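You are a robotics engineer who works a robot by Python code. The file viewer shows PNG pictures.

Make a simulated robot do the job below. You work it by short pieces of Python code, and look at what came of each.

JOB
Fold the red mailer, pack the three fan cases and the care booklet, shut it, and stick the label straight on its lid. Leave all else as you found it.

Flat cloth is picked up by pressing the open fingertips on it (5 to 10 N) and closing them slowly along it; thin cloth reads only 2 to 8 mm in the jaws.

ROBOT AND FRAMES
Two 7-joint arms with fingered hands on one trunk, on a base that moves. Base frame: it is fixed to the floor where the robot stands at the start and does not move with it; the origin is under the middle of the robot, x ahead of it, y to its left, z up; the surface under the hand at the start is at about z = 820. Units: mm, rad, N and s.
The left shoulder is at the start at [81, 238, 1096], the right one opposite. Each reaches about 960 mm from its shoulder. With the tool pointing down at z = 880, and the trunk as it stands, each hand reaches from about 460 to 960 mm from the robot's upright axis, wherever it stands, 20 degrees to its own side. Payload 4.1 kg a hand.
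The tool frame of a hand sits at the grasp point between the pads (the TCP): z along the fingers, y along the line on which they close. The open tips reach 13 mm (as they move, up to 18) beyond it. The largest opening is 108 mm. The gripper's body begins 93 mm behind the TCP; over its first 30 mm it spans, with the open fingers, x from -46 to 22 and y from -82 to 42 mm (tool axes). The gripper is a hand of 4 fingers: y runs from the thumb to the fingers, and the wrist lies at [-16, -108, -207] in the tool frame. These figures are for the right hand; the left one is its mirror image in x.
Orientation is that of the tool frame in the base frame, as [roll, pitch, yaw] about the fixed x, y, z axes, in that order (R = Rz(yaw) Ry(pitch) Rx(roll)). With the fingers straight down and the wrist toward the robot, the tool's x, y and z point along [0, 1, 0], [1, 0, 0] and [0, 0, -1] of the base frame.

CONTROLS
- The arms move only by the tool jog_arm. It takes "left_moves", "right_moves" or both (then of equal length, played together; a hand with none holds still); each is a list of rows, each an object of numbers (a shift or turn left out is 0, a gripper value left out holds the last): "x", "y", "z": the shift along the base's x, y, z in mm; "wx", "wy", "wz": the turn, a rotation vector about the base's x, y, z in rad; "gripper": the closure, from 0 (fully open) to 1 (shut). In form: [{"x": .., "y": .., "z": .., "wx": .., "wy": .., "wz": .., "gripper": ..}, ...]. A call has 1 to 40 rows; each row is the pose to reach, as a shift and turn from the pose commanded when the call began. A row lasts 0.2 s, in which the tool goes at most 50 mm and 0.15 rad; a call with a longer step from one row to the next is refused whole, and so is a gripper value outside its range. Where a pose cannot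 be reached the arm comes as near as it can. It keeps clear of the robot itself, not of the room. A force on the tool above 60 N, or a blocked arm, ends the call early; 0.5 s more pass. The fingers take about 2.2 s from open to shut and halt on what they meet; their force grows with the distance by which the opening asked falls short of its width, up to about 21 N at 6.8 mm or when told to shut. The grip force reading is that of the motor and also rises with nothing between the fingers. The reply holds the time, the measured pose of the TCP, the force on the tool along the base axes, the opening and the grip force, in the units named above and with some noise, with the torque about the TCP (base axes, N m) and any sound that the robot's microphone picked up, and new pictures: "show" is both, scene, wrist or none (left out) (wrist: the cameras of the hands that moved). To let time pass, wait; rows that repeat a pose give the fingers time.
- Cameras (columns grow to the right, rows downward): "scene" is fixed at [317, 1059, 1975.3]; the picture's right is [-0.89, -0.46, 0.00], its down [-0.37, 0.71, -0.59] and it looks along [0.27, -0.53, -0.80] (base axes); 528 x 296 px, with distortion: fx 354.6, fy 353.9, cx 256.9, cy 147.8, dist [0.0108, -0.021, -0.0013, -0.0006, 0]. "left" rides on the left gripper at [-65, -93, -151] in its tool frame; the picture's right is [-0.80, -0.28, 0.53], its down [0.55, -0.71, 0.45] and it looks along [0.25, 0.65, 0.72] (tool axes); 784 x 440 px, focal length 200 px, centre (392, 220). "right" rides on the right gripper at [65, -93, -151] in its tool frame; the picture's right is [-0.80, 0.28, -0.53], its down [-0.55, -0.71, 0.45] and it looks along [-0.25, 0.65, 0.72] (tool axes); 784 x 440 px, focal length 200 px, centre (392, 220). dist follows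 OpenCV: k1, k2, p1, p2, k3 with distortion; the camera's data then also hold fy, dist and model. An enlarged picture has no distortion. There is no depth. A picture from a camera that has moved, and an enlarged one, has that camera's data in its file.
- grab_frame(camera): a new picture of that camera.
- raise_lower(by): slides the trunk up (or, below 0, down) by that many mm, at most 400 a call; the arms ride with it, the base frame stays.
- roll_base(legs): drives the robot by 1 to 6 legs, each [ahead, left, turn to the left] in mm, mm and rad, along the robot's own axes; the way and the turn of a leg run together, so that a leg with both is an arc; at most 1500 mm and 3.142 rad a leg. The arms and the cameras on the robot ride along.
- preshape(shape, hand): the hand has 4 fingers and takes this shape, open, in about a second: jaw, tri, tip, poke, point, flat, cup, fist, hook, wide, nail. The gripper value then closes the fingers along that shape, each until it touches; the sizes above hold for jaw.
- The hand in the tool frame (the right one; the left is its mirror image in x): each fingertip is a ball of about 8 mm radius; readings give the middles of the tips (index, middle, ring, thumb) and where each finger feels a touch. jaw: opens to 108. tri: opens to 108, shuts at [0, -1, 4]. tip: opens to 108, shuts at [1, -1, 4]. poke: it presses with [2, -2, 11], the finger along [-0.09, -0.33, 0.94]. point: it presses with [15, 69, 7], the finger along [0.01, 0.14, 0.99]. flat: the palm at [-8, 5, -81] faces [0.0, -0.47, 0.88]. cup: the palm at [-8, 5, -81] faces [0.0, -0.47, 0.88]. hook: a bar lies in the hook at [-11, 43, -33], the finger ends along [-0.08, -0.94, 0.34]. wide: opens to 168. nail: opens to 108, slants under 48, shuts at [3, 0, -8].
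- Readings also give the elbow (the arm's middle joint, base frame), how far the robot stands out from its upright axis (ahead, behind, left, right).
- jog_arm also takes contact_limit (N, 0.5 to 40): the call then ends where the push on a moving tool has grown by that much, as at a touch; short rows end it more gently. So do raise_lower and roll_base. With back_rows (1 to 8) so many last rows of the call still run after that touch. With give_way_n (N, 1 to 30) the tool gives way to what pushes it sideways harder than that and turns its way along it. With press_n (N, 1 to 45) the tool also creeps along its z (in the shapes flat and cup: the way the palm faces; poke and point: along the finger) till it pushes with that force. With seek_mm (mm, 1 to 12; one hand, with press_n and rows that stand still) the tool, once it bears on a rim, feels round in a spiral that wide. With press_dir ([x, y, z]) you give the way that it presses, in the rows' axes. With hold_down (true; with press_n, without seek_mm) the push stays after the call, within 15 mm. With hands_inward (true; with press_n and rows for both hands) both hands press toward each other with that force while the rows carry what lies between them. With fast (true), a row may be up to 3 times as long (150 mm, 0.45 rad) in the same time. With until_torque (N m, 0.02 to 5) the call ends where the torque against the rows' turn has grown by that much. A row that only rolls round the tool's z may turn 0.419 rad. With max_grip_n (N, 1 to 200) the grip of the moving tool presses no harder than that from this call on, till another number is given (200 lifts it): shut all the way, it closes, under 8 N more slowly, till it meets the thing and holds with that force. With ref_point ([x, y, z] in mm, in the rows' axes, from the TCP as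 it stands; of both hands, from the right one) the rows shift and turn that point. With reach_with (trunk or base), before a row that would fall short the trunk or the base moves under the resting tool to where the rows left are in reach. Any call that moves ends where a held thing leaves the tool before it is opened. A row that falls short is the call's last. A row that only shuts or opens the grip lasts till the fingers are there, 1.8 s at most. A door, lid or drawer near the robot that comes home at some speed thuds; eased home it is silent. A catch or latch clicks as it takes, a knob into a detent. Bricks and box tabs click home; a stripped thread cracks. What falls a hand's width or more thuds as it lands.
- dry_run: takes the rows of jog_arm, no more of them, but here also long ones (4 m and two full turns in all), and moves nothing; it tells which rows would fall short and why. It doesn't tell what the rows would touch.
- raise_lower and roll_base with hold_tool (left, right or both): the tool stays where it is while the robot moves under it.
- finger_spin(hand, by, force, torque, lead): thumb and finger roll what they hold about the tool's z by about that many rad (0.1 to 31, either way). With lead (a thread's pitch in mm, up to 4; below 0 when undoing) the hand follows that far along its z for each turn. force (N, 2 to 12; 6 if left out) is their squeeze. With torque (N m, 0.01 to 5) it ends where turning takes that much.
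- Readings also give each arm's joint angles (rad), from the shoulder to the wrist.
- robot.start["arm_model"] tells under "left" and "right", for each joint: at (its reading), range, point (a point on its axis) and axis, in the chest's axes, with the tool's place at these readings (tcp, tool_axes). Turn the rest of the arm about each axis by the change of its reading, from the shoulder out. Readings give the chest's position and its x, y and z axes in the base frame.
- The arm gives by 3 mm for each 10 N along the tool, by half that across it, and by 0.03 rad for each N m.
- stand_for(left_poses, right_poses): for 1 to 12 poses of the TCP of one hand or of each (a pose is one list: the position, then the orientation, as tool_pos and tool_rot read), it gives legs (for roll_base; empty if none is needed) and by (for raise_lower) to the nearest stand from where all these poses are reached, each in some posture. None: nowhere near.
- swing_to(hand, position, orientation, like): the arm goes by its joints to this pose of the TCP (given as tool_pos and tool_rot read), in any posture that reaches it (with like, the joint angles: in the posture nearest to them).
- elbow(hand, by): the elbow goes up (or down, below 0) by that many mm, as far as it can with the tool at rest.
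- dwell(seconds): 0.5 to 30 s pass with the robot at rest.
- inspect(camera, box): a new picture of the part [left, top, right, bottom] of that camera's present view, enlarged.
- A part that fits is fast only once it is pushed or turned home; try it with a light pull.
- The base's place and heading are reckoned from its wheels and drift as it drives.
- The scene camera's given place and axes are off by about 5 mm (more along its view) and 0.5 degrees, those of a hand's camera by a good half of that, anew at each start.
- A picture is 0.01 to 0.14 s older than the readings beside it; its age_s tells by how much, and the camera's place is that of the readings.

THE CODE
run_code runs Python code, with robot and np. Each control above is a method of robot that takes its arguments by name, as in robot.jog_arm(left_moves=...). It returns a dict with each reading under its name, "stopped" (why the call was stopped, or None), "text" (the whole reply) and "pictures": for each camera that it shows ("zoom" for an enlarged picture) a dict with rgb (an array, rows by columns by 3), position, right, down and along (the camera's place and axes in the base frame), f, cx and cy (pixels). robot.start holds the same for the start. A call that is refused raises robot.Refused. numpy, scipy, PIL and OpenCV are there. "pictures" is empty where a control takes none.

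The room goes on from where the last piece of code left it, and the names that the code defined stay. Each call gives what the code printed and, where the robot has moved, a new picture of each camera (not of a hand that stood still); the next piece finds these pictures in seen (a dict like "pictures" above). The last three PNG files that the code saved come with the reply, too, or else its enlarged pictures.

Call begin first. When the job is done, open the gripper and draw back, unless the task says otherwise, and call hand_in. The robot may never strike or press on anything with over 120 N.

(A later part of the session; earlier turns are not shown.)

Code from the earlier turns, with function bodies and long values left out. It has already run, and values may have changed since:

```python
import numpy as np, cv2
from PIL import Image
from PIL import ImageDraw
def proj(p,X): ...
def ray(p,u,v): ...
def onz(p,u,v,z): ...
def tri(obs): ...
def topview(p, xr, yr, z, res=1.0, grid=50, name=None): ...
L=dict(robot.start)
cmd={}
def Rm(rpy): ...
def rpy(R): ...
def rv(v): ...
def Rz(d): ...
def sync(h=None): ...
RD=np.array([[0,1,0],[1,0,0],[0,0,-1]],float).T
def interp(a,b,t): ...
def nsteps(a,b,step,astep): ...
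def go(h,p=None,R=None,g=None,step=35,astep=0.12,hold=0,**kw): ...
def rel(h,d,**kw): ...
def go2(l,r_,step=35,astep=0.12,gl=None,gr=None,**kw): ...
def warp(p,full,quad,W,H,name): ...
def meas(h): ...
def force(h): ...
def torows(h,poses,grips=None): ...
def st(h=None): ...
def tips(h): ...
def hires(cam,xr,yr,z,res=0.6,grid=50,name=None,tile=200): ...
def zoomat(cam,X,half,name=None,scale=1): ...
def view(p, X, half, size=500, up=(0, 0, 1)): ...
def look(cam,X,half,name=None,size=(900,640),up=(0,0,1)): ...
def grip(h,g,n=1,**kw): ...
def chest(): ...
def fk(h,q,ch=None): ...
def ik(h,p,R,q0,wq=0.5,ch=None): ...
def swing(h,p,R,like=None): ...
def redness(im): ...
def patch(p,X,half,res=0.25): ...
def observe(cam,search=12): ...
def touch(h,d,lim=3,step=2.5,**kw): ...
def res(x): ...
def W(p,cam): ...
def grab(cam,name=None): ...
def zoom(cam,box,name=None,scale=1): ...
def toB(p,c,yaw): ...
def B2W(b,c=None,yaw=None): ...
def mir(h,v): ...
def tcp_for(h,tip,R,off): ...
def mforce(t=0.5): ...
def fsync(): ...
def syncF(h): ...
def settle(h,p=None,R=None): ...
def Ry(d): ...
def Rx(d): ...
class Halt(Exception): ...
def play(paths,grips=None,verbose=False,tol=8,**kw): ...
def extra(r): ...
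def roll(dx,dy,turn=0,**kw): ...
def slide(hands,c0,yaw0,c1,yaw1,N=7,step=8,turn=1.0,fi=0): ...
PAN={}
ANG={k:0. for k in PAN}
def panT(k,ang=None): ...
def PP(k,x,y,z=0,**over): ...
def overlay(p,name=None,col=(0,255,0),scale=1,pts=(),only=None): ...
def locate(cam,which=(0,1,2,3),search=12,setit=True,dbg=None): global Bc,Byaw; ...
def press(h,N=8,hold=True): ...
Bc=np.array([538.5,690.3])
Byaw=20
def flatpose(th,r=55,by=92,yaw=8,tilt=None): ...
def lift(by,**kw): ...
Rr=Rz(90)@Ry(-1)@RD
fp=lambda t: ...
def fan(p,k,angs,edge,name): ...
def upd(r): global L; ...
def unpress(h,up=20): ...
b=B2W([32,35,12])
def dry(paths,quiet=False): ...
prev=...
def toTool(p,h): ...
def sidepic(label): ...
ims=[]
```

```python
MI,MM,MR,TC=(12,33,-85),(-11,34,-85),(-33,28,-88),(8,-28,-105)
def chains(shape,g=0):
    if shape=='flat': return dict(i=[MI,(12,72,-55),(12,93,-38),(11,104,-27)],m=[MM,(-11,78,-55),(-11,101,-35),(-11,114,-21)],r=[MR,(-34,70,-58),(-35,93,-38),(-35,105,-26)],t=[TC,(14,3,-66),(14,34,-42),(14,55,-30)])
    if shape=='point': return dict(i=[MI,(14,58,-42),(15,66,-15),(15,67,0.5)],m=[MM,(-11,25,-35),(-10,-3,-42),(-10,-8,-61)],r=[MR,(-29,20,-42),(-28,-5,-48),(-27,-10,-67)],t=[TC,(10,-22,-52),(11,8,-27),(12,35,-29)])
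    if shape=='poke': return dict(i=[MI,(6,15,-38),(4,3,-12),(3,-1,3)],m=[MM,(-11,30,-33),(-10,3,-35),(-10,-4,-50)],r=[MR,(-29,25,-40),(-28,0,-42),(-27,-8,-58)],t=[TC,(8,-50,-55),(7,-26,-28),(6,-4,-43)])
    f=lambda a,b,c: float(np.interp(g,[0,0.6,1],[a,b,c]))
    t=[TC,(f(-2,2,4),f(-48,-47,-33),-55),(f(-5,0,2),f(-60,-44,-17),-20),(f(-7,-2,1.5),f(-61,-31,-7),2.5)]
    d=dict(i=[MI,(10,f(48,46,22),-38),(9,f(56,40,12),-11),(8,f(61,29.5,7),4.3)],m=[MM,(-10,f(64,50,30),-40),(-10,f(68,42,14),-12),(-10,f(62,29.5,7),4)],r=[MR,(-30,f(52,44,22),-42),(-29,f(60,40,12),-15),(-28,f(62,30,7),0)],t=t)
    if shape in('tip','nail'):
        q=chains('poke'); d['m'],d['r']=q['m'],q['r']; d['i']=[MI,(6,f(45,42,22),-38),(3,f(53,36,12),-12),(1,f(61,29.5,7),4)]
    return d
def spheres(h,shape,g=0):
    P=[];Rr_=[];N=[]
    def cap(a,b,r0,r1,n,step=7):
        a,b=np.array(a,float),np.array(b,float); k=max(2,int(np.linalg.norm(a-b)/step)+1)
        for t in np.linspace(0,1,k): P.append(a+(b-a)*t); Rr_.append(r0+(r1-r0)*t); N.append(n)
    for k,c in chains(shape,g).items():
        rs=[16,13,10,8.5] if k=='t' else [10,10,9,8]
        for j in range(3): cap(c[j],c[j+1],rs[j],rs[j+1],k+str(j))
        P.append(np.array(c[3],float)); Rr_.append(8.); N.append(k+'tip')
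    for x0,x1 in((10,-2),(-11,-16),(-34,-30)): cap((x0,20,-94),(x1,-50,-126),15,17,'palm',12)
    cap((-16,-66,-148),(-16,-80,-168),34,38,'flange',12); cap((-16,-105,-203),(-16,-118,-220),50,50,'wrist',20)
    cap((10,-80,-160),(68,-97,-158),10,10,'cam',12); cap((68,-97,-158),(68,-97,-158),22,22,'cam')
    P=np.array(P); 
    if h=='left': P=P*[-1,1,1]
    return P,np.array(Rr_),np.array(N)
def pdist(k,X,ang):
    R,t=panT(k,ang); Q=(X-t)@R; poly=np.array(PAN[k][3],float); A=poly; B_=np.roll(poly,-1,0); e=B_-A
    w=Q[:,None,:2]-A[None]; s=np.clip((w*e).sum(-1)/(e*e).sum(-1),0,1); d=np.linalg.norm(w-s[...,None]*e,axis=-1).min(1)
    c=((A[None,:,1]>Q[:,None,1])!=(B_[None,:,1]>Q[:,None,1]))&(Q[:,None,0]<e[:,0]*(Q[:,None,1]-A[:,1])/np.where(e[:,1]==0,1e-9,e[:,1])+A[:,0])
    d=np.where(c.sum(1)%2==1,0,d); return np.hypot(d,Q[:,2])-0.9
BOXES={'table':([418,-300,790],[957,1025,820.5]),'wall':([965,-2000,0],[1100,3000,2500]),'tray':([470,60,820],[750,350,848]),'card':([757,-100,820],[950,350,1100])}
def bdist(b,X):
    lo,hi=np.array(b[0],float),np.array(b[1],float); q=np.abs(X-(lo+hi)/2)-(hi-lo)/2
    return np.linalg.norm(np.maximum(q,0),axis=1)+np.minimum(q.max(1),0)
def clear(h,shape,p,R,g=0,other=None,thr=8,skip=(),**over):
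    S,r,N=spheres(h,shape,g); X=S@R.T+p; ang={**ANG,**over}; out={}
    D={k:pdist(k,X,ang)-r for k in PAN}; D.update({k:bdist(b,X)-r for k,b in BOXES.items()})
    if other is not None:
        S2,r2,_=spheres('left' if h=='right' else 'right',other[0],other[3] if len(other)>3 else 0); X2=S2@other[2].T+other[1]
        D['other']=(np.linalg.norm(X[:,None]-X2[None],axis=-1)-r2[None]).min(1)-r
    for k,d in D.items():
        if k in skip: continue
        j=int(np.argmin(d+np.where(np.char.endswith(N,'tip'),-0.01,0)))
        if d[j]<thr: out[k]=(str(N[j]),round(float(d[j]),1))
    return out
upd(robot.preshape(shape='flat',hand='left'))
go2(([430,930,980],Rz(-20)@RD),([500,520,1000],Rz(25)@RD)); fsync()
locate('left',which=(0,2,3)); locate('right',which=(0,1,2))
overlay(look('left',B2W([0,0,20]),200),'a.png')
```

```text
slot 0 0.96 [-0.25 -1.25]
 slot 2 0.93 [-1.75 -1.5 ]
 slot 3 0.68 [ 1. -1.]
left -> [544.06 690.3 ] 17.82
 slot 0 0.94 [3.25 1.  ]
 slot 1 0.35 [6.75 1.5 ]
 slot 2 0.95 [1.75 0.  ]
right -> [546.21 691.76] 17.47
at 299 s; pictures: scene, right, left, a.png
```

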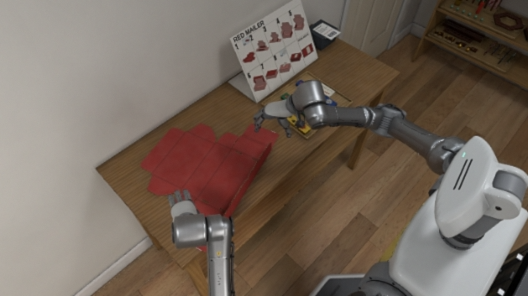

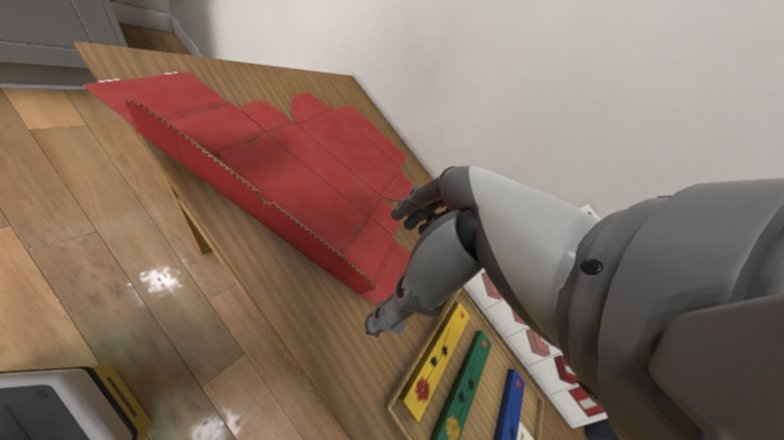

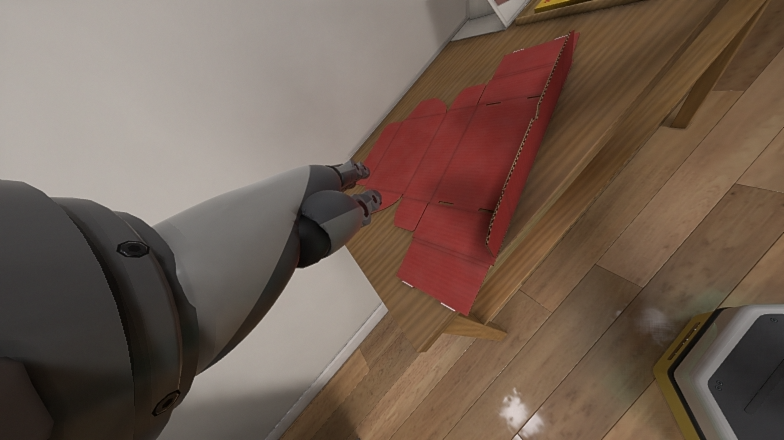

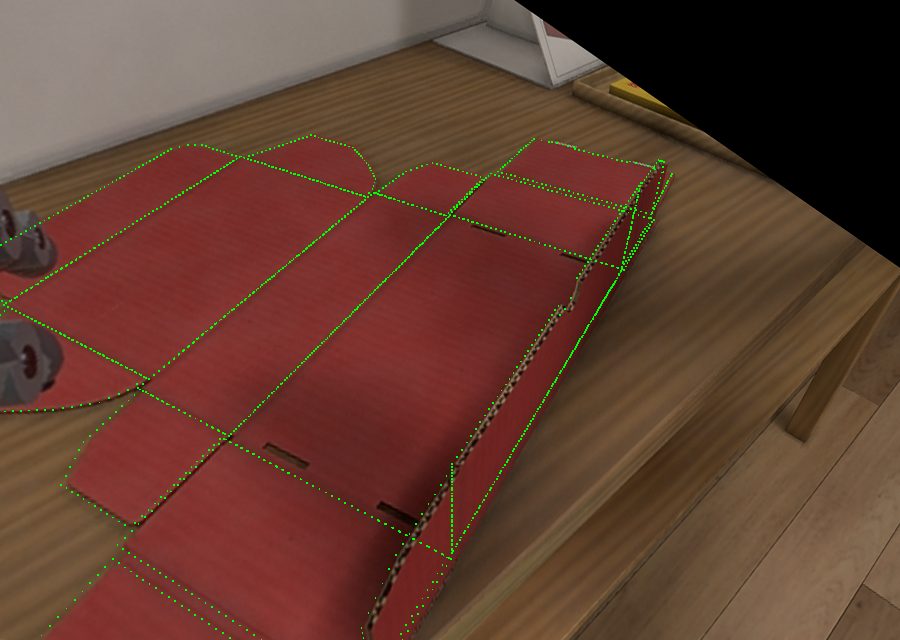

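```python
def shape(h,s,wait=1.0):
    upd(robot.preshape(shape=s,hand=h)); upd(robot.dwell(seconds=wait))
def carry_path(h,c1,yaw1,step=12,astep=4):
    c0=np.r_[Bc,0]; c1=np.r_[c1,0]; p,R=cmd[h]
    n=int(max(np.linalg.norm(c1-c0)/step,abs(yaw1-Byaw)/astep,1))+1; P=[]
    for i in range(1,n+1):
        t=i/n; Q=Rz((yaw1-Byaw)*t); P.append((c0+(c1-c0)*t+Q@(p-c0),Q@R))
    return P
Bc=np.array([545,691.]); Byaw=17.7
shape('right','tri')
Rg=Rz(Byaw)@RD; pg=B2W([-72,52,48])
go('right',pg+[0,0,70],Rg,g=0.6); settle('right'); go('right',pg,Rg,step=15,contact_limit=4)
assert dry({'right':carry_path('right',[503,665],90)})
grip('right',1,3,max_grip_n=15); st('right'); print(extra(L),L['right_fingertips'])
look('left',B2W([-72,52,48]),90,'a.png')
```

```text
dry: every row is in reach
right t 309.9 pos [462.9 718.2 869.9] y [0.95 0.3  0.  ] z [ 0.  0. -1.] F [-0.7  0.8 -0.4] gap 1.1 gf 15.1 stop None
left_mean force: [0.01, -0.02, -0.04] | right_mean force: [0.08, 0.19, 0.19] | right_touch: [[8.8, -1.0, 2.8], [-8.3, -1.5, 3.6], -, [1.1, -3.9, 1.6]] [[9.0, 4.5, 3.2], [-9.0, 3.7, 3.4], [-27.2, -4.7, -69.6], [1.6, -9.9, 2.8]]
at 310 s; pictures: scene, right, a.png
```

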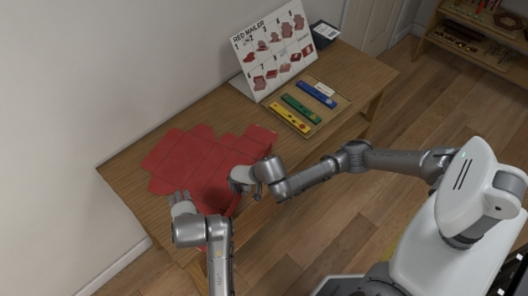

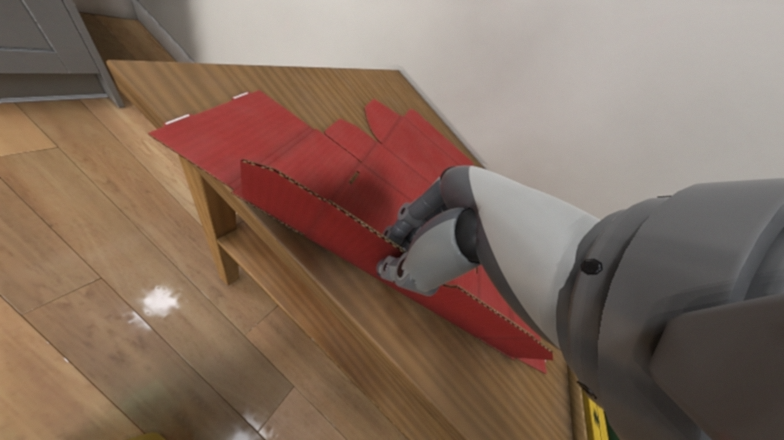

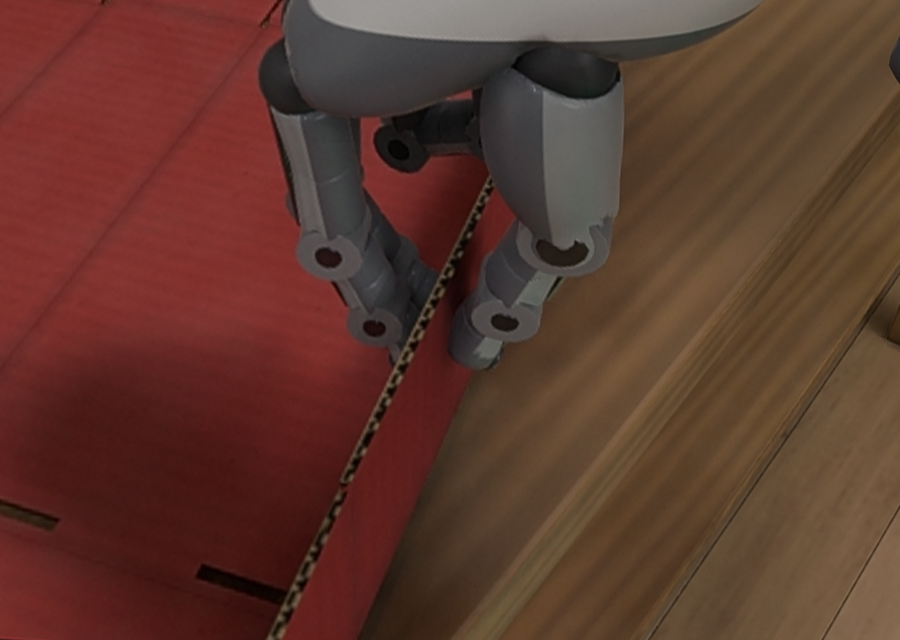

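```python
P=carry_path('right',[503,665],90,astep=3)
play({'right':P},verbose=True); st('right'); Bc=np.array([503,665.]); Byaw=90
locate('right',which=(0,1,2),search=25)
overlay(look('scene',B2W([60,0,20]),260),'a.png')
```

```text
>> right_touch: [[10.2, 1.6, 3.7], [-9.2, -3.8, 3.2], -, [-0.4, -4.2, 1.1]]
right t 315.4 pos [451.2 591.3 870.4] y [0. 1. 0.] z [-0.  0. -1.] F [ 0.4  0.1 -0.1] gap 2.1 gf 15.0 stop None
 slot 0 0.48 [ 14.5  -30.25]
 slot 1 0.22 [-21.25  35.25]
 slot 2 0.22 [ 19.25 -19.  ]
at 315 s; pictures: scene, right, a.png
```

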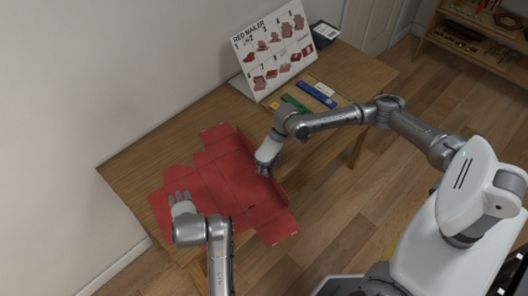

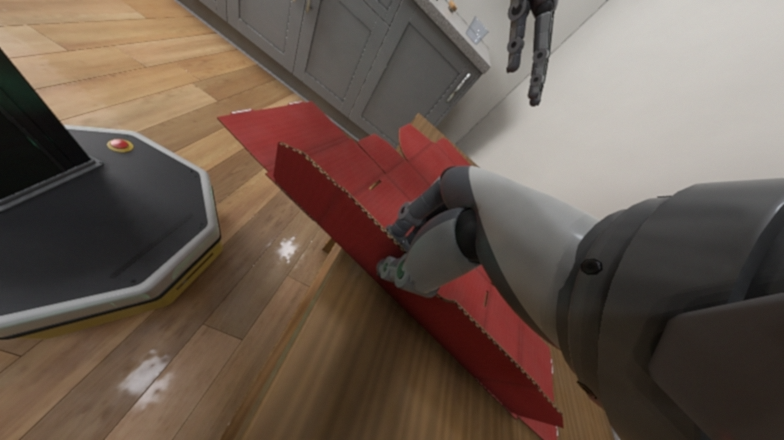

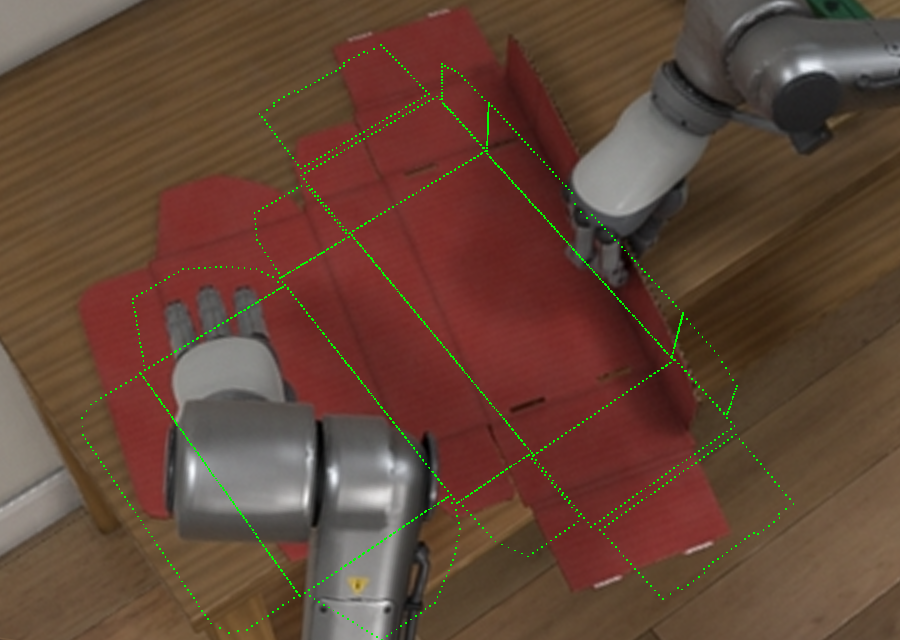

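```python
from scipy.optimize import minimize
def classes(im):
    f=cv2.GaussianBlur(im.astype(np.float32),(0,0),1.0); r,g,b=f[...,0],f[...,1],f[...,2]; s=r+g+b+20
    red=np.clip(((r-g-0.5*np.abs(g-b))/s-0.10)/0.08,0,1)
    wood=np.clip(((g-b)/s-0.035)/0.03,0,1)*(1-red)*(r>g)
    return red,wood
def silh(p,ang,shape_):
    M=np.zeros(shape_,np.uint8)
    for k in PAN:
        R,t=panT(k,ang); X=np.c_[np.array(PAN[k][3],float),np.zeros(len(PAN[k][3]))]@R.T+t
        uv=proj(p,X)
        if uv.min()<-9000: continue
        cv2.fillPoly(M,[np.round(uv*16).astype(np.int32)],255,cv2.LINE_AA,4)
    return M.astype(np.float32)/255
def fit(pics,pose=True,angs=(),steps=(8,3,1),verbose=True):
    global Bc,Byaw
    C=[classes(p['rgb']) for p in pics]; Wt=[r-w for r,w in C]
    def setx(x):
        global Bc,Byaw
        Bc=x[:2].copy(); Byaw=float(x[2])
        for k,a in zip(angs,x[3:]): ANG[k]=float(a)
    def cost(x):
        setx(x); return -sum(float((silh(p,ANG,w.shape)*w).sum()) for p,w in zip(pics,Wt))
    x=np.r_[Bc,Byaw,[ANG[k] for k in angs]]; sc=np.r_[1,1,0.35,np.ones(len(angs))]; idx=range(0 if pose else 3,len(x)); best=cost(x)
    for s in list(steps)+[0.4]:
        for it in range(25):
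            imp=False
            for i in idx:
                for sg in(1,-1):
                    y=x.copy(); y[i]+=sg*s*sc[i]; c=cost(y)
                    if c<best-0.5: x,best,imp=y,c,True; break
            if not imp: break
    setx(x)
    if verbose: print('fit',Bc,round(Byaw,1),{k:round(ANG[k],1) for k in angs})
Byaw=78; Bc=np.array([515,655.])
v1=look('scene',B2W([60,0,20]),280,size=(600,440)); v2=look('left',B2W([0,0,20]),240,size=(600,440))
fit([v1,v2]); locate('left'); overlay(v2,'a.png',scale=1.5)
```

```text
fit [519.6 646. ] 74.9 {}
 slot 0 0.98 [-1.    2.75]
 slot 1 0.99 [-1.5   2.25]
 slot 2 0.9 [-0.25  1.75]
 slot 3 0.89 [-1.   0.5]
left -> [517.61 645.57] 75.04
at 315 s; pictures: a.png
```

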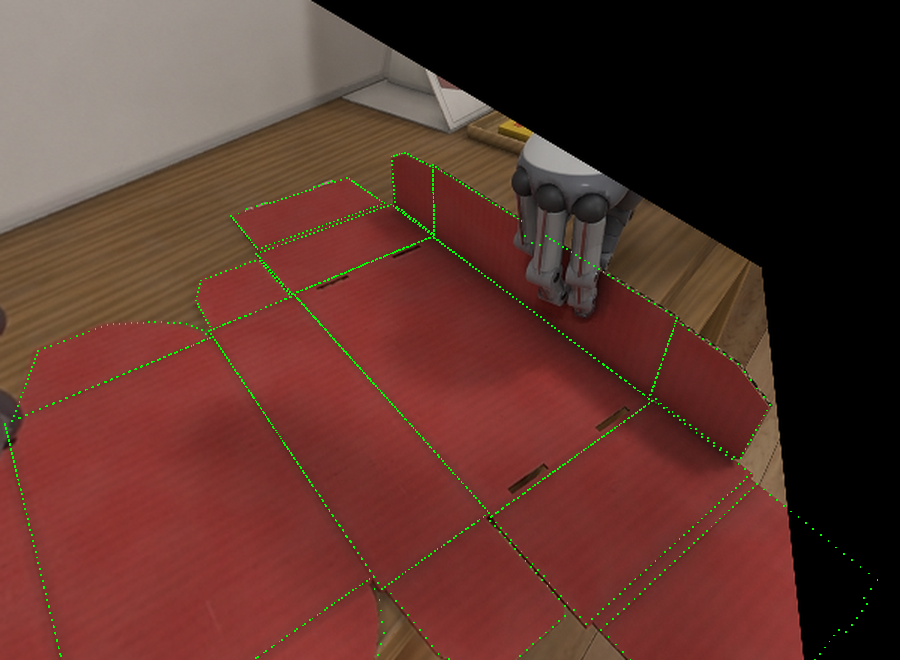

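```python
P=carry_path('right',[498,662],91,astep=1.5,step=5); assert dry({'right':P})
play({'right':P},verbose=True); st('right'); Bc=np.array([500,660.]); Byaw=89
v1=look('scene',B2W([60,0,20]),280,size=(600,440)); v2=look('left',B2W([0,0,20]),240,size=(600,440))
fit([v1,v2]); locate('left'); overlay(v1,'a.png',scale=1.5)
```

```text
dry: every row is in reach
   >> right_touch: [[9.9, 1.1, 3.9], [-8.7, -3.0, 3.6], -, [-0.4, -4.3, 2.4]]
right t 318.1 pos [450.6 593.2 869.8] y [-0.28  0.96  0.  ] z [-0.  0. -1.] F [ 0.1 -0.5 -0.5] gap 1.6 gf 15.0 stop None
fit [498.  665.4] 92.5 {}
 slot 0 0.99 [-0.75  3.  ]
 slot 1 0.99 [-1.5   2.75]
 slot 2 0.94 [0. 2.]
 slot 3 0.95 [-1.    1.25]
left -> [495.79 664.49] 92.67
at 318 s; pictures: scene, right, a.png
```

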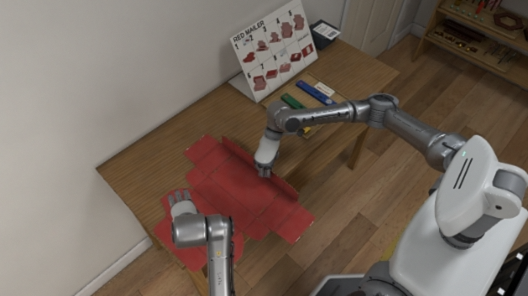

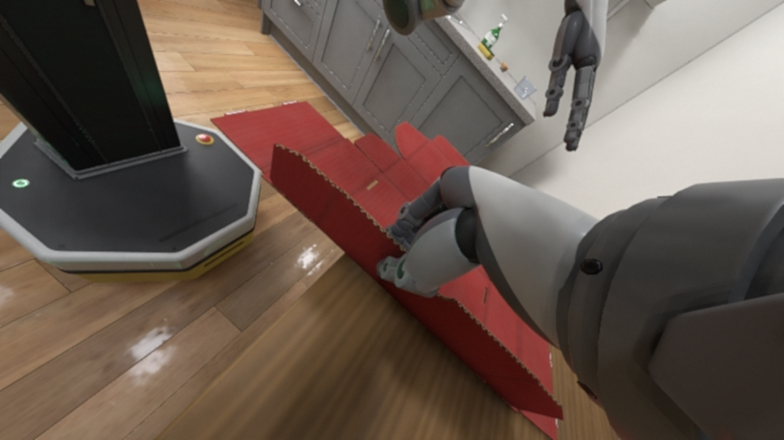

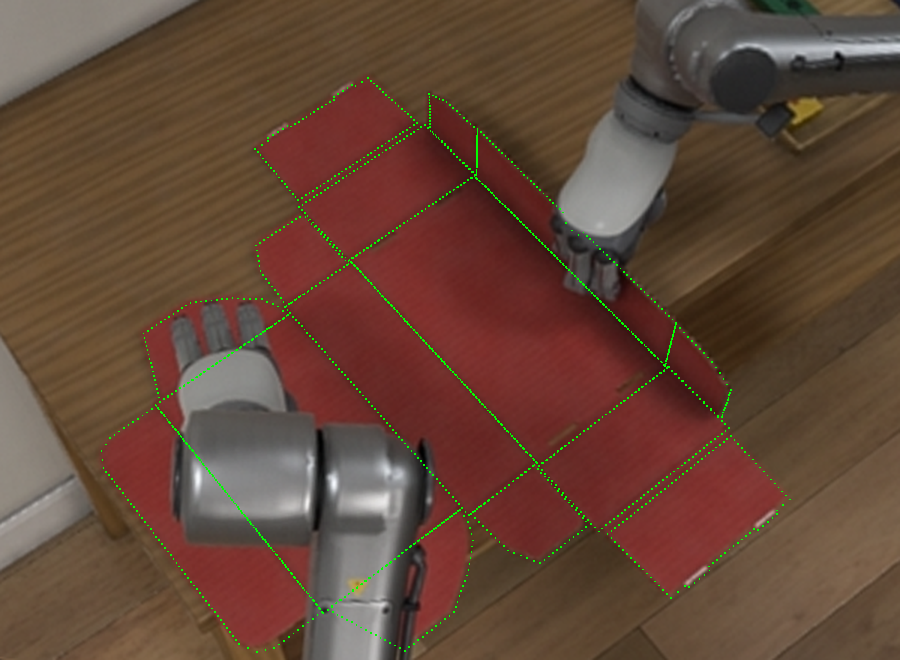

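```python
def pushpose(h,shp,R,k,xy,over,tip='itip',side=-1,panels=None,g=0,gap=0.0):
    # put that fingertip on the outer side of panel k at xy, then back off along the normal until nothing cuts the panels
    S,r,N=spheres(h,shp,g); ang={**ANG,**over}; Rp,t=panT(k,ang); n=Rp[:,2]*side
    p=Rp@np.r_[xy,0]+t+n*(8.9+gap)-R@S[list(N).index(tip)]
    for it in range(60):
        X=S@R.T+p; m=min((pdist(q,X,ang)-r).min() for q in (panels or [k]))
        if m>gap-0.3: break
        p=p+n*0.5
    return p,R
def kpose(th,r=56,by=100):
    R=Rz(np.interp(th,[0,90],[-15,-25]))@Ry(-np.interp(th,[0,30,95,130],[34,32,14,5]))@RD
    return pushpose('left','flat',R,'K',(72+r,by),dict(K=th),panels=['K','eKL','lid','dL'])
Rh=Rz(35)@Ry(-1)@RD; ph=B2W([0,15,12])
for th in (-12,0,15,30,45,60,75,95):
    p,R=kpose(th); print(th,p,clear('left','flat',p,R,other=('jaw',ph,Rh,0.2),K=th),clear('right','jaw',ph,Rh,0.2,K=th,skip=('table',)))
p0,R0=kpose(-14)
appr=[(np.array([330,1130,900.]),R0),(np.array([230,1100,800.]),R0),(np.r_[p0[0]-60,1080,p0[2]-25],R0),(p0+[-20,0,-25],R0),(p0,R0)]
for a_,b_ in zip([cmd['left']]+appr[:-1],appr):
    print([clear('left','flat',*interp(a_,b_,t),thr=15) for t in(0.25,0.5,0.75,1)])
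dry({'left':appr+[kpose(t) for t in range(0,100,10)]})
```

```text
-12 [324.5  807.85 692.92] {'dL': ('palm', -0.2)} {'base': ('t2', -0.4)}
0 [324.09 816.73 718.26] {'lid': ('m1', 4.6), 'eKL': ('i0', 5.6), 'dL': ('palm', -0.2), 'table': ('mtip', 3.1)} {'base': ('t2', -0.4)}
15 [323.55 820.59 743.46] {'K': ('i1', 1.0), 'lid': ('m1', 3.0), 'eKL': ('i0', 0.0), 'dL': ('m0', 2.0), 'table': ('mtip', 3.0)} {'base': ('t2', -0.4)}
30 [323.37 819.08 762.18] {'K': ('i1', -0.3), 'lid': ('i1', 3.9), 'eKL': ('i1', 0.4), 'dL': ('i1', 3.5)} {'base': ('t2', -0.4)}
45 [319.58 815.78 781.35] {'K': ('i1', 0.2), 'lid': ('i1', 3.7), 'eKL': ('i1', 1.6), 'dL': ('i1', 3.7)} {'base': ('t2', -0.4)}
60 [316.52 808.81 798.73] {'K': ('itip', -0.0), 'lid': ('i1', 4.0), 'eKL': ('i1', 2.9), 'dL': ('i1', 4.8)} {'base': ('t2', -0.4)}
75 [314.13 800.17 812.76] {'K': ('itip', -0.0), 'lid': ('i1', 5.4), 'eKL': ('i1', 5.7), 'dL': ('i1', 6.9)} {'base': ('t2', -0.4)}
95 [311.47 785.6  826.4 ] {'K': ('itip', -0.0), 'lid': ('i1', 7.7)} {'base': ('t2', -0.4)}
[{}, {}, {}, {}]
[{}, {}, {}, {}]
[{}, {}, {}, {}]
[{}, {}, {}, {}]
[{}, {}, {}, {'table': ('mtip', 14.2)}]
dry: every row is in reach
at 318 s; pictures: scene
```

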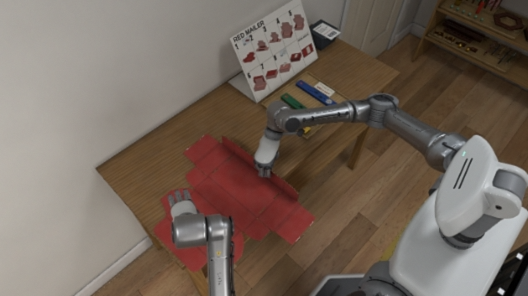

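```python
def kpose(th,r=56,by=104):
    R=Rz(np.interp(th,[0,90],[-15,-25]))@Ry(-np.interp(th,[0,30,95,130],[44,36,14,5]))@RD
    return pushpose('left','flat',R,'K',(72+r,by),dict(K=th),panels=['K','eKL','lid','dL'])
for th in (-12,0,15,30):
    p,R=kpose(th); print(th,p,clear('left','flat',p,R,K=th))
p0,R0=kpose(-14)
appr=[(np.array([330,1130,900.]),R0),(np.array([250,1110,790.]),R0),(np.r_[p0[0]-50,1080,p0[2]-25],R0),(p0+[-20,0,-25],R0),(p0,R0)]
for a_,b_ in zip([cmd['left']]+appr[:-1],appr):
    print([clear('left','flat',*interp(a_,b_,t),thr=15) for t in(0.25,0.5,0.75,1)])
assert dry({'left':appr+[kpose(t) for t in range(0,100,10)]})
grip('right',0.6,2,max_grip_n=200); rel('right',[0,0,55],step=20); shape('right','jaw'); sync('right')
go('right',ph+[0,0,85],Rh,g=0.2); go('right',ph+[0,0,10],Rh,step=20); press('right',20)
sync('left')
for p,R in appr[:-1]: go('left',p,R)
locate('right',which=(0,1)); st()
```

```text
-12 [334.91 806.98 696.96] {'K': ('m1', 4.0), 'lid': ('r1', 0.7), 'dL': ('r0', -0.0), 'table': ('mtip', 7.1)}
0 [334.65 812.65 716.13] {'K': ('m2', 1.4), 'lid': ('m1', -0.2), 'eKL': ('i1', 3.7), 'dL': ('m1', 0.1), 'table': ('mtip', 7.4)}
15 [329.37 816.58 738.6 ] {'K': ('i1', -0.2), 'lid': ('m1', 2.0), 'eKL': ('i1', 0.4), 'dL': ('m1', 2.5)}
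30 [324.72 816.88 757.65] {'K': ('i1', 0.2), 'lid': ('i1', 5.7), 'eKL': ('i1', 1.0), 'dL': ('i1', 6.2)}
[{}, {}, {}, {}]
[{}, {}, {}, {}]
[{}, {}, {}, {}]
[{}, {}, {}, {}]
[{}, {}, {'table': ('mtip', 13.8)}, {'table': ('mtip', 7.2)}]
dry: every row is in reach
right t 329.8 pos [483.1 665.1 834.4] y [0.82 0.57 0.01] z [ 0.01  0.   -1.  ] F [ 0.8 -0.3 19.7] gap 85.9 gf 0.0 stop None
 slot 0 0.99 [ 0.25 -0.5 ]
 slot 1 0.99 [ 0.  -0.5]
right -> [496.28 664.64] 92.67
left t 338.5 pos [317.2 803.9 666.4] y [ 0.69 -0.18  0.7 ] z [ 0.67 -0.18 -0.72] F [0.8 0.2 0.4] gap 0.1 gf 0.1 stop None
right t 338.5 pos [481.2 664.2 834.9] y [0.82 0.57 0.02] z [ 0.02  0.01 -1.  ] F [-0.7 -0.5 19.9] gap 84.4 gf 0.0 stop None
at 338 s; pictures: scene, right, left, 874_zoom.png, 877_zoom.png
```

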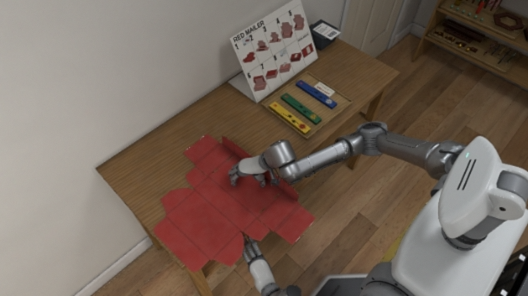

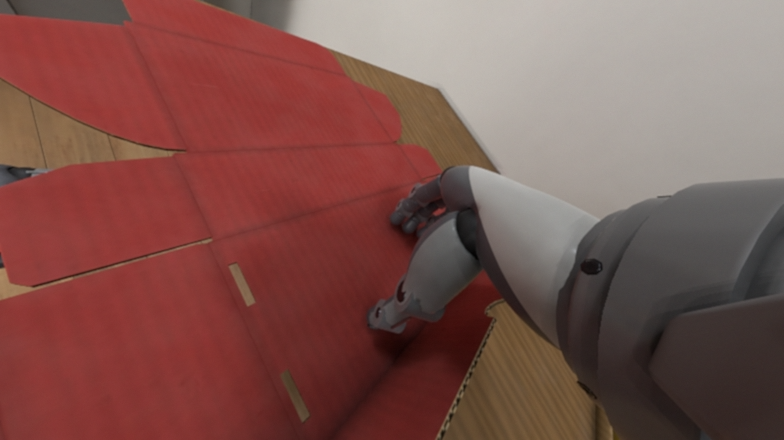

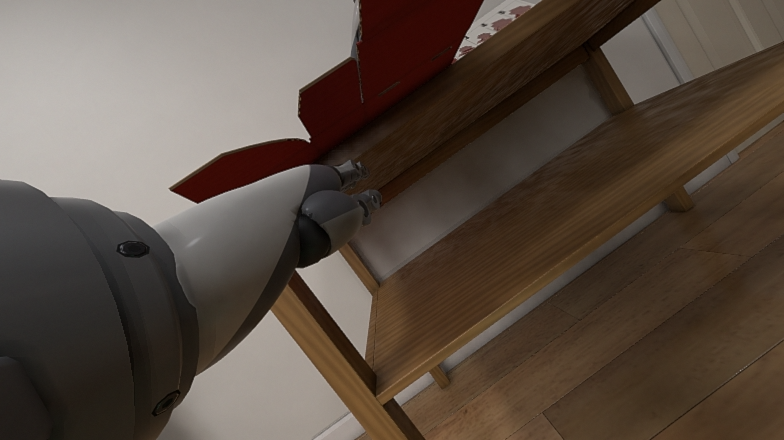

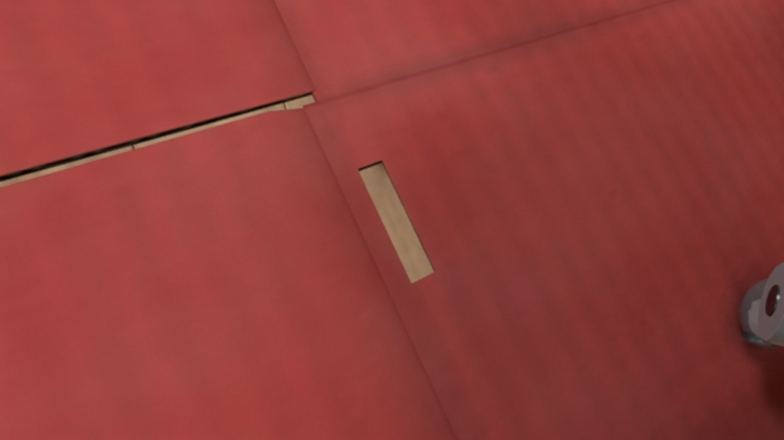

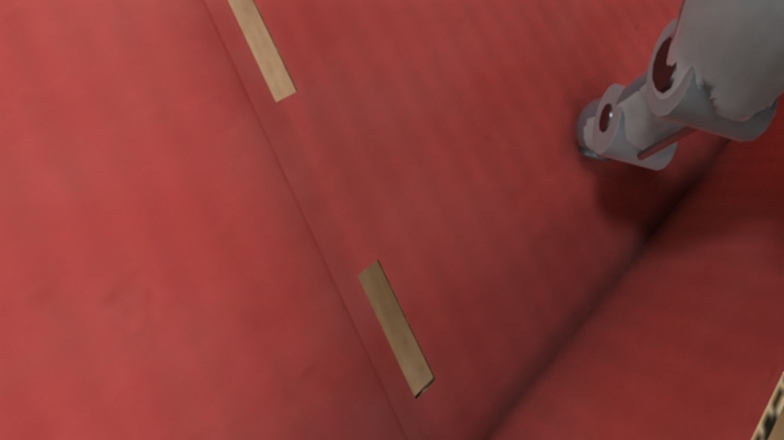

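```python
sync('left'); go('left',p0,R0,step=8,contact_limit=5); prev=-14
for th in (15,35,60):
    play({'left':[kpose(t) for t in np.linspace(prev,th,7)[1:]]}); f=mforce(0.5); print(th,f['left'],f['right'],L.get('left_touch')); prev=th
ANG['K']=60
v1=look('scene',B2W([60,0,60]),260,size=(600,440)); v2=look('right',B2W([90,90,60]),150,size=(600,440))
fit([v1,v2],pose=False,angs=['K','lid','eKL']); overlay(v1,'a.png',scale=1.5); overlay(v2,'b.png',scale=1.5)
```

```text
15 [-1.6   0.57 -4.42] [-0.49 -0.84 19.84] [[-14.2, 94.9, -45.0], [8.9, 106.9, -41.2], None, None]
35 [-0.56  0.81 -8.17] [-0.96 -1.24 21.99] [[-17.7, 104.7, -31.1], None, None, None]
60 [ 0.08  4.94 -2.08] [-0.13 -1.51 19.32] [[-17.0, 113.1, -26.9], None, None, None]
fit [496.28 664.64] 92.7 {'K': 59.0, 'lid': 3.0, 'eKL': 6.0}
at 347 s; pictures: scene, left, a.png, b.png
```

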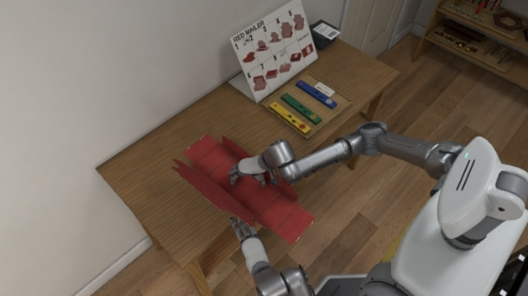

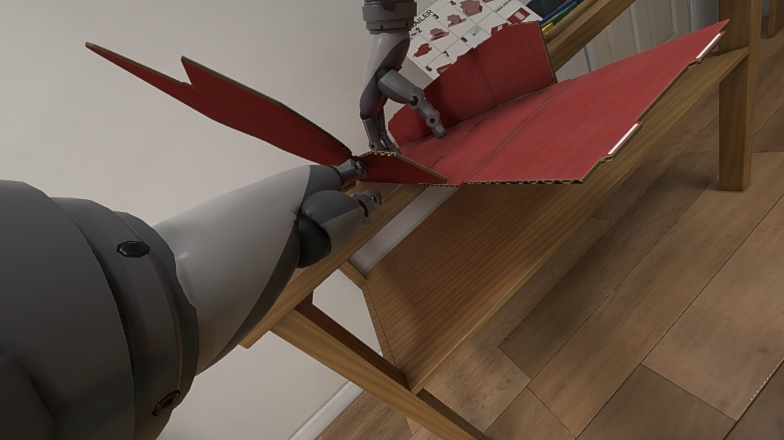

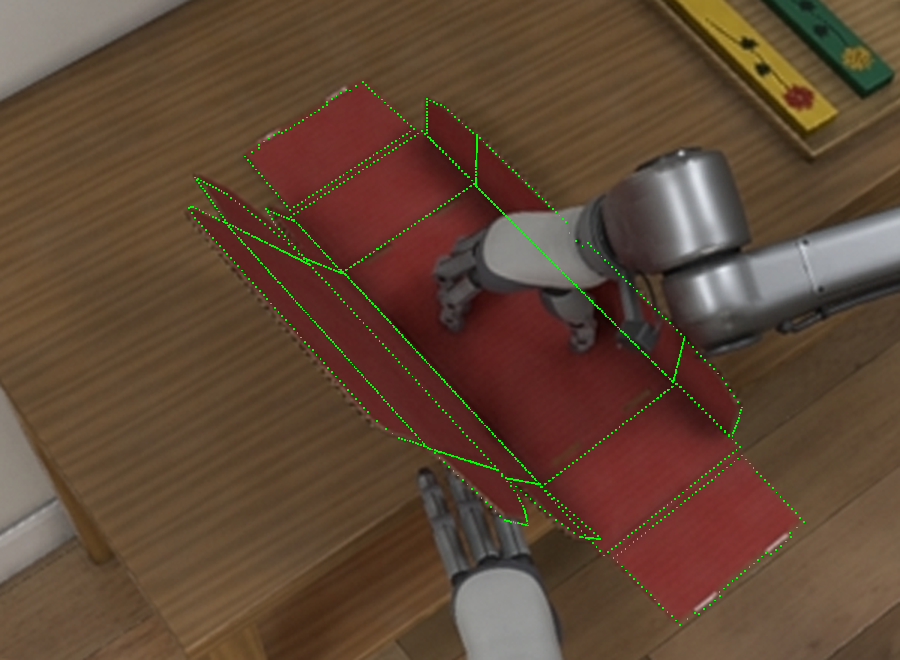

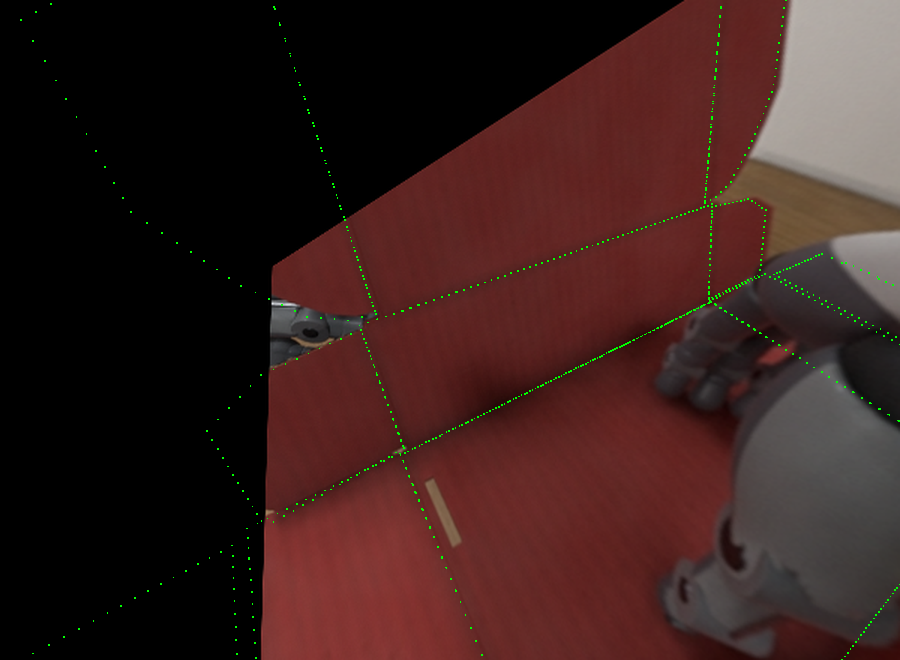

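```python
ANG['lid']=0; ANG['eKL']=0
for th in (95,100,105,110): print(th,clear('right','jaw',*meas('right'),0.2,K=th,skip=('table','base'),thr=25))
for th in (80,100):
    play({'left':[kpose(t) for t in np.linspace(prev,th,7)[1:]]}); f=mforce(0.5); print(th,f['left'],f['right'],L.get('left_touch')); prev=th
play({'left':[kpose(t) for t in np.linspace(100,50,12)[1:]]}); upd(robot.dwell(seconds=1))
ANG['K']=65
v1=look('scene',B2W([60,0,60]),260,size=(600,440)); v2=look('right',B2W([90,90,60]),150,size=(600,440)); v3=look('left',B2W([90,60,100]),220,size=(600,440))
fit([v1,v2,v3],pose=False,angs=['K','lid','eKL']); overlay(v1,'a.png',scale=1.5); overlay(v3,'b.png',scale=1.5)
```

```text
95 {'K': ('i0', 22.5), 'lid': ('i0', 23.3)}
100 {'K': ('i0', 16.9), 'lid': ('i0', 15.4), 'dL': ('cam', 12.5)}
105 {'K': ('i0', 10.6), 'lid': ('cam', 2.7), 'tuck': ('cam', 18.6), 'dL': ('cam', -3.3)}
110 {'K': ('i0', 4.3), 'lid': ('cam', -6.0), 'tuck': ('wrist', 8.2), 'dL': ('cam', -19.2)}
80 [ 0.55  4.24 -1.04] [-0.06 -1.8  19.69] [[-18.9, 111.6, -25.9], None, None, None]
100 [ 0.    3.97 -1.3 ] [-0.35 -2.   19.63] [[-17.7, 112.2, -26.0], None, None, None]
fit [496.28 664.64] 92.7 {'K': 60.6, 'lid': -3.0, 'eKL': 1.8}
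at 355 s; pictures: scene, left, a.png, b.png
```

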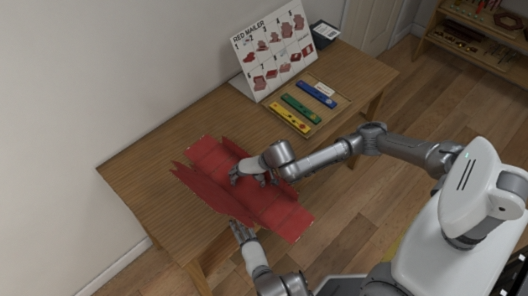

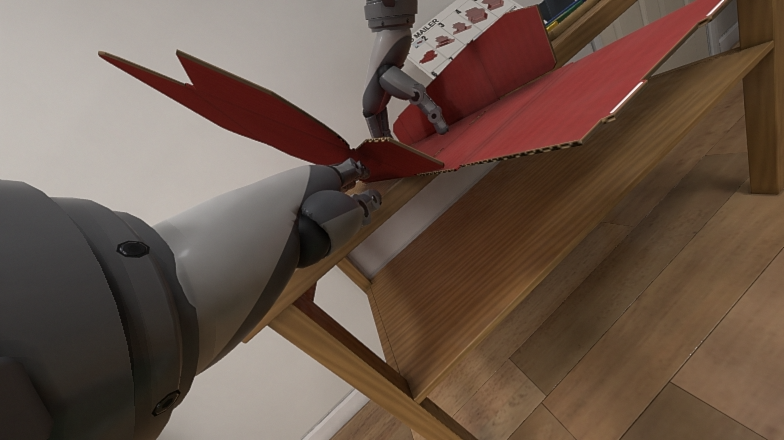

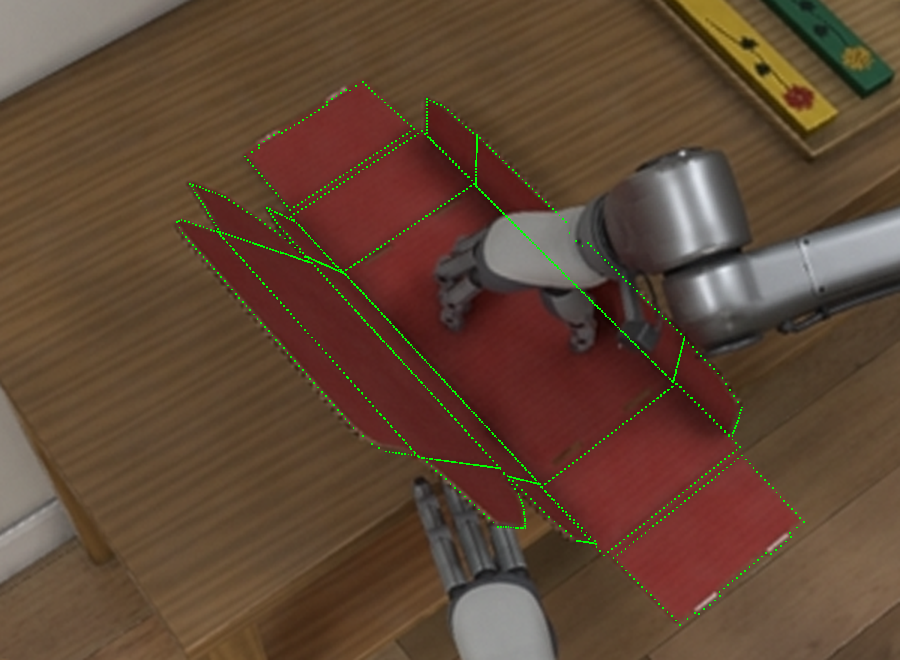

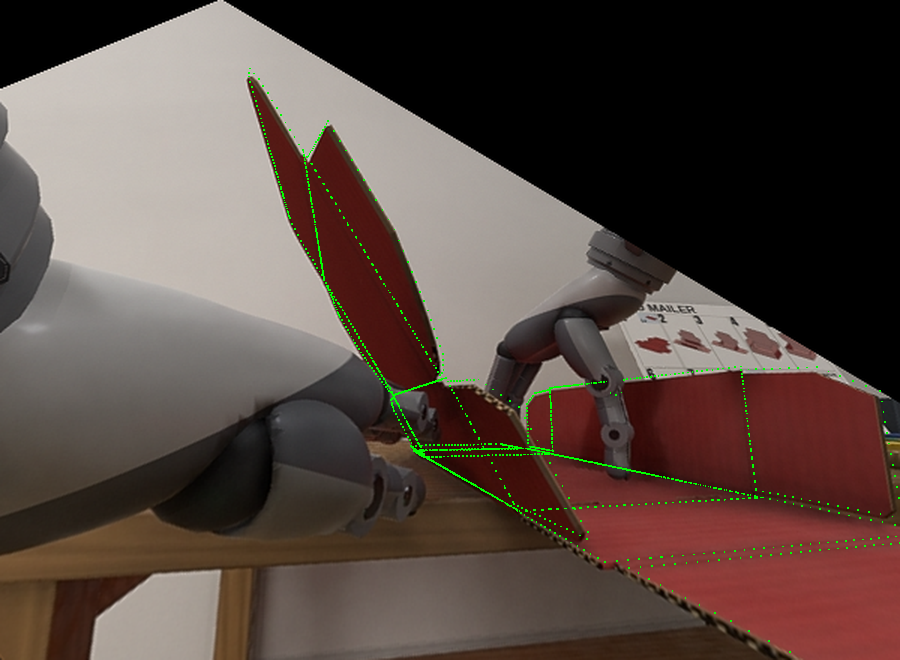

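```python
def arm_spheres(h,q,ch=None):
    _,_,J,_=fk(h,q,ch); return np.vstack([np.linspace(J[2],J[3],8),np.linspace(J[4],J[5],8)])
def armclear(h,p,R,**over):
    q,e=ik(h,p,R,np.array(L[h+'_joint angles'])); X=arm_spheres(h,q); ang={**ANG,**over}
    return round(float(min(pdist(k,X,ang).min() for k in PAN))-50), q, round(e,1)
ANG['lid']=0;ANG['eKL']=0
sync('left'); rel('left',[-60,70,10]); unpress('right',120)
roll(140,0); 
Rh=Rz(Byaw-2)@Ry(-1)@RD; ph=B2W([0,-250,12])
def kpose2(th,r=100,by=0):
    R=Rz(-60)@Ry(-np.interp(th,[55,95,135],[30,14,0]))@RD
    return pushpose('left','flat',R,'lid',(72+r,by),dict(K=th,lid=np.interp(th,[62,100],[0,9])),panels=['K','eKL','lid','dL'],tip='mtip')
for th in (50,65,90,110,131):
    p,R=kpose2(th); o=dict(K=th,lid=np.interp(th,[62,100],[0,9])); print(th,p,clear('left','flat',p,R,other=('jaw',ph,Rh,0.15),**o),clear('right','jaw',ph,Rh,0.15,skip=('table',),thr=30,**o),armclear('right',ph,Rh,**o))
dry({'right':[(ph+[0,0,110],Rh),(ph,Rh)]}); dry({'left':[kpose2(t) for t in range(45,136,10)]}); st()
```

```text
base [-11.93 621.26   0.  ] 2.2166184290331827 None 
50 [435.99 878.49 816.9 ] {'lid': ('mtip', 0.0)} {'spR': ('itip', 27.1), 'IR': ('t2', -0.4)} (120, array([ 1.22,  0.11, -0.64,  0.58,  1.39, -1.25, -1.12]), np.float64(0.0))
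65 [434.45 861.84 839.46] {'lid': ('itip', -0.2)} {'spR': ('itip', 27.1), 'IR': ('t2', -0.4)} (120, array([ 1.22,  0.11, -0.64,  0.58,  1.39, -1.25, -1.12]), np.float64(0.0))
90 [431.24 826.67 870.44] {'lid': ('mtip', 0.0)} {'spR': ('itip', 27.1), 'IR': ('t2', -0.4)} (120, array([ 1.22,  0.11, -0.64,  0.58,  1.39, -1.25, -1.12]), np.float64(0.0))
110 [430.07 795.63 879.63] {'lid': ('mtip', 0.0)} {'spR': ('itip', 27.1), 'IR': ('t2', -0.4)} (51, array([ 1.22,  0.11, -0.64,  0.58,  1.39, -1.25, -1.12]), np.float64(0.0))
131 [429.6  766.53 876.69] {'lid': ('mtip', -0.0)} {'spR': ('itip', 27.1), 'IR': ('t2', -0.4), 'dR': ('cam', 28.7)} (9, array([ 1.22,  0.11, -0.64,  0.58,  1.39, -1.25, -1.12]), np.float64(0.0))
dry: every row is in reach
dry: every row is in reach
left t 361.2 pos [395.8 882.2 794.9] y [ 0.82 -0.31  0.48] z [ 0.45 -0.17 -0.87] F [ 1.  -0.5 -0.6] gap 103.7 gf 0.1 stop None
right t 361.2 pos [620.3 666.8 950.4] y [0.82 0.57 0.01] z [ 0.01  0.01 -1.  ] F [-0.1 -0.   0. ] gap 85.1 gf 0.1 stop None
at 361 s; pictures: scene, right, left
```

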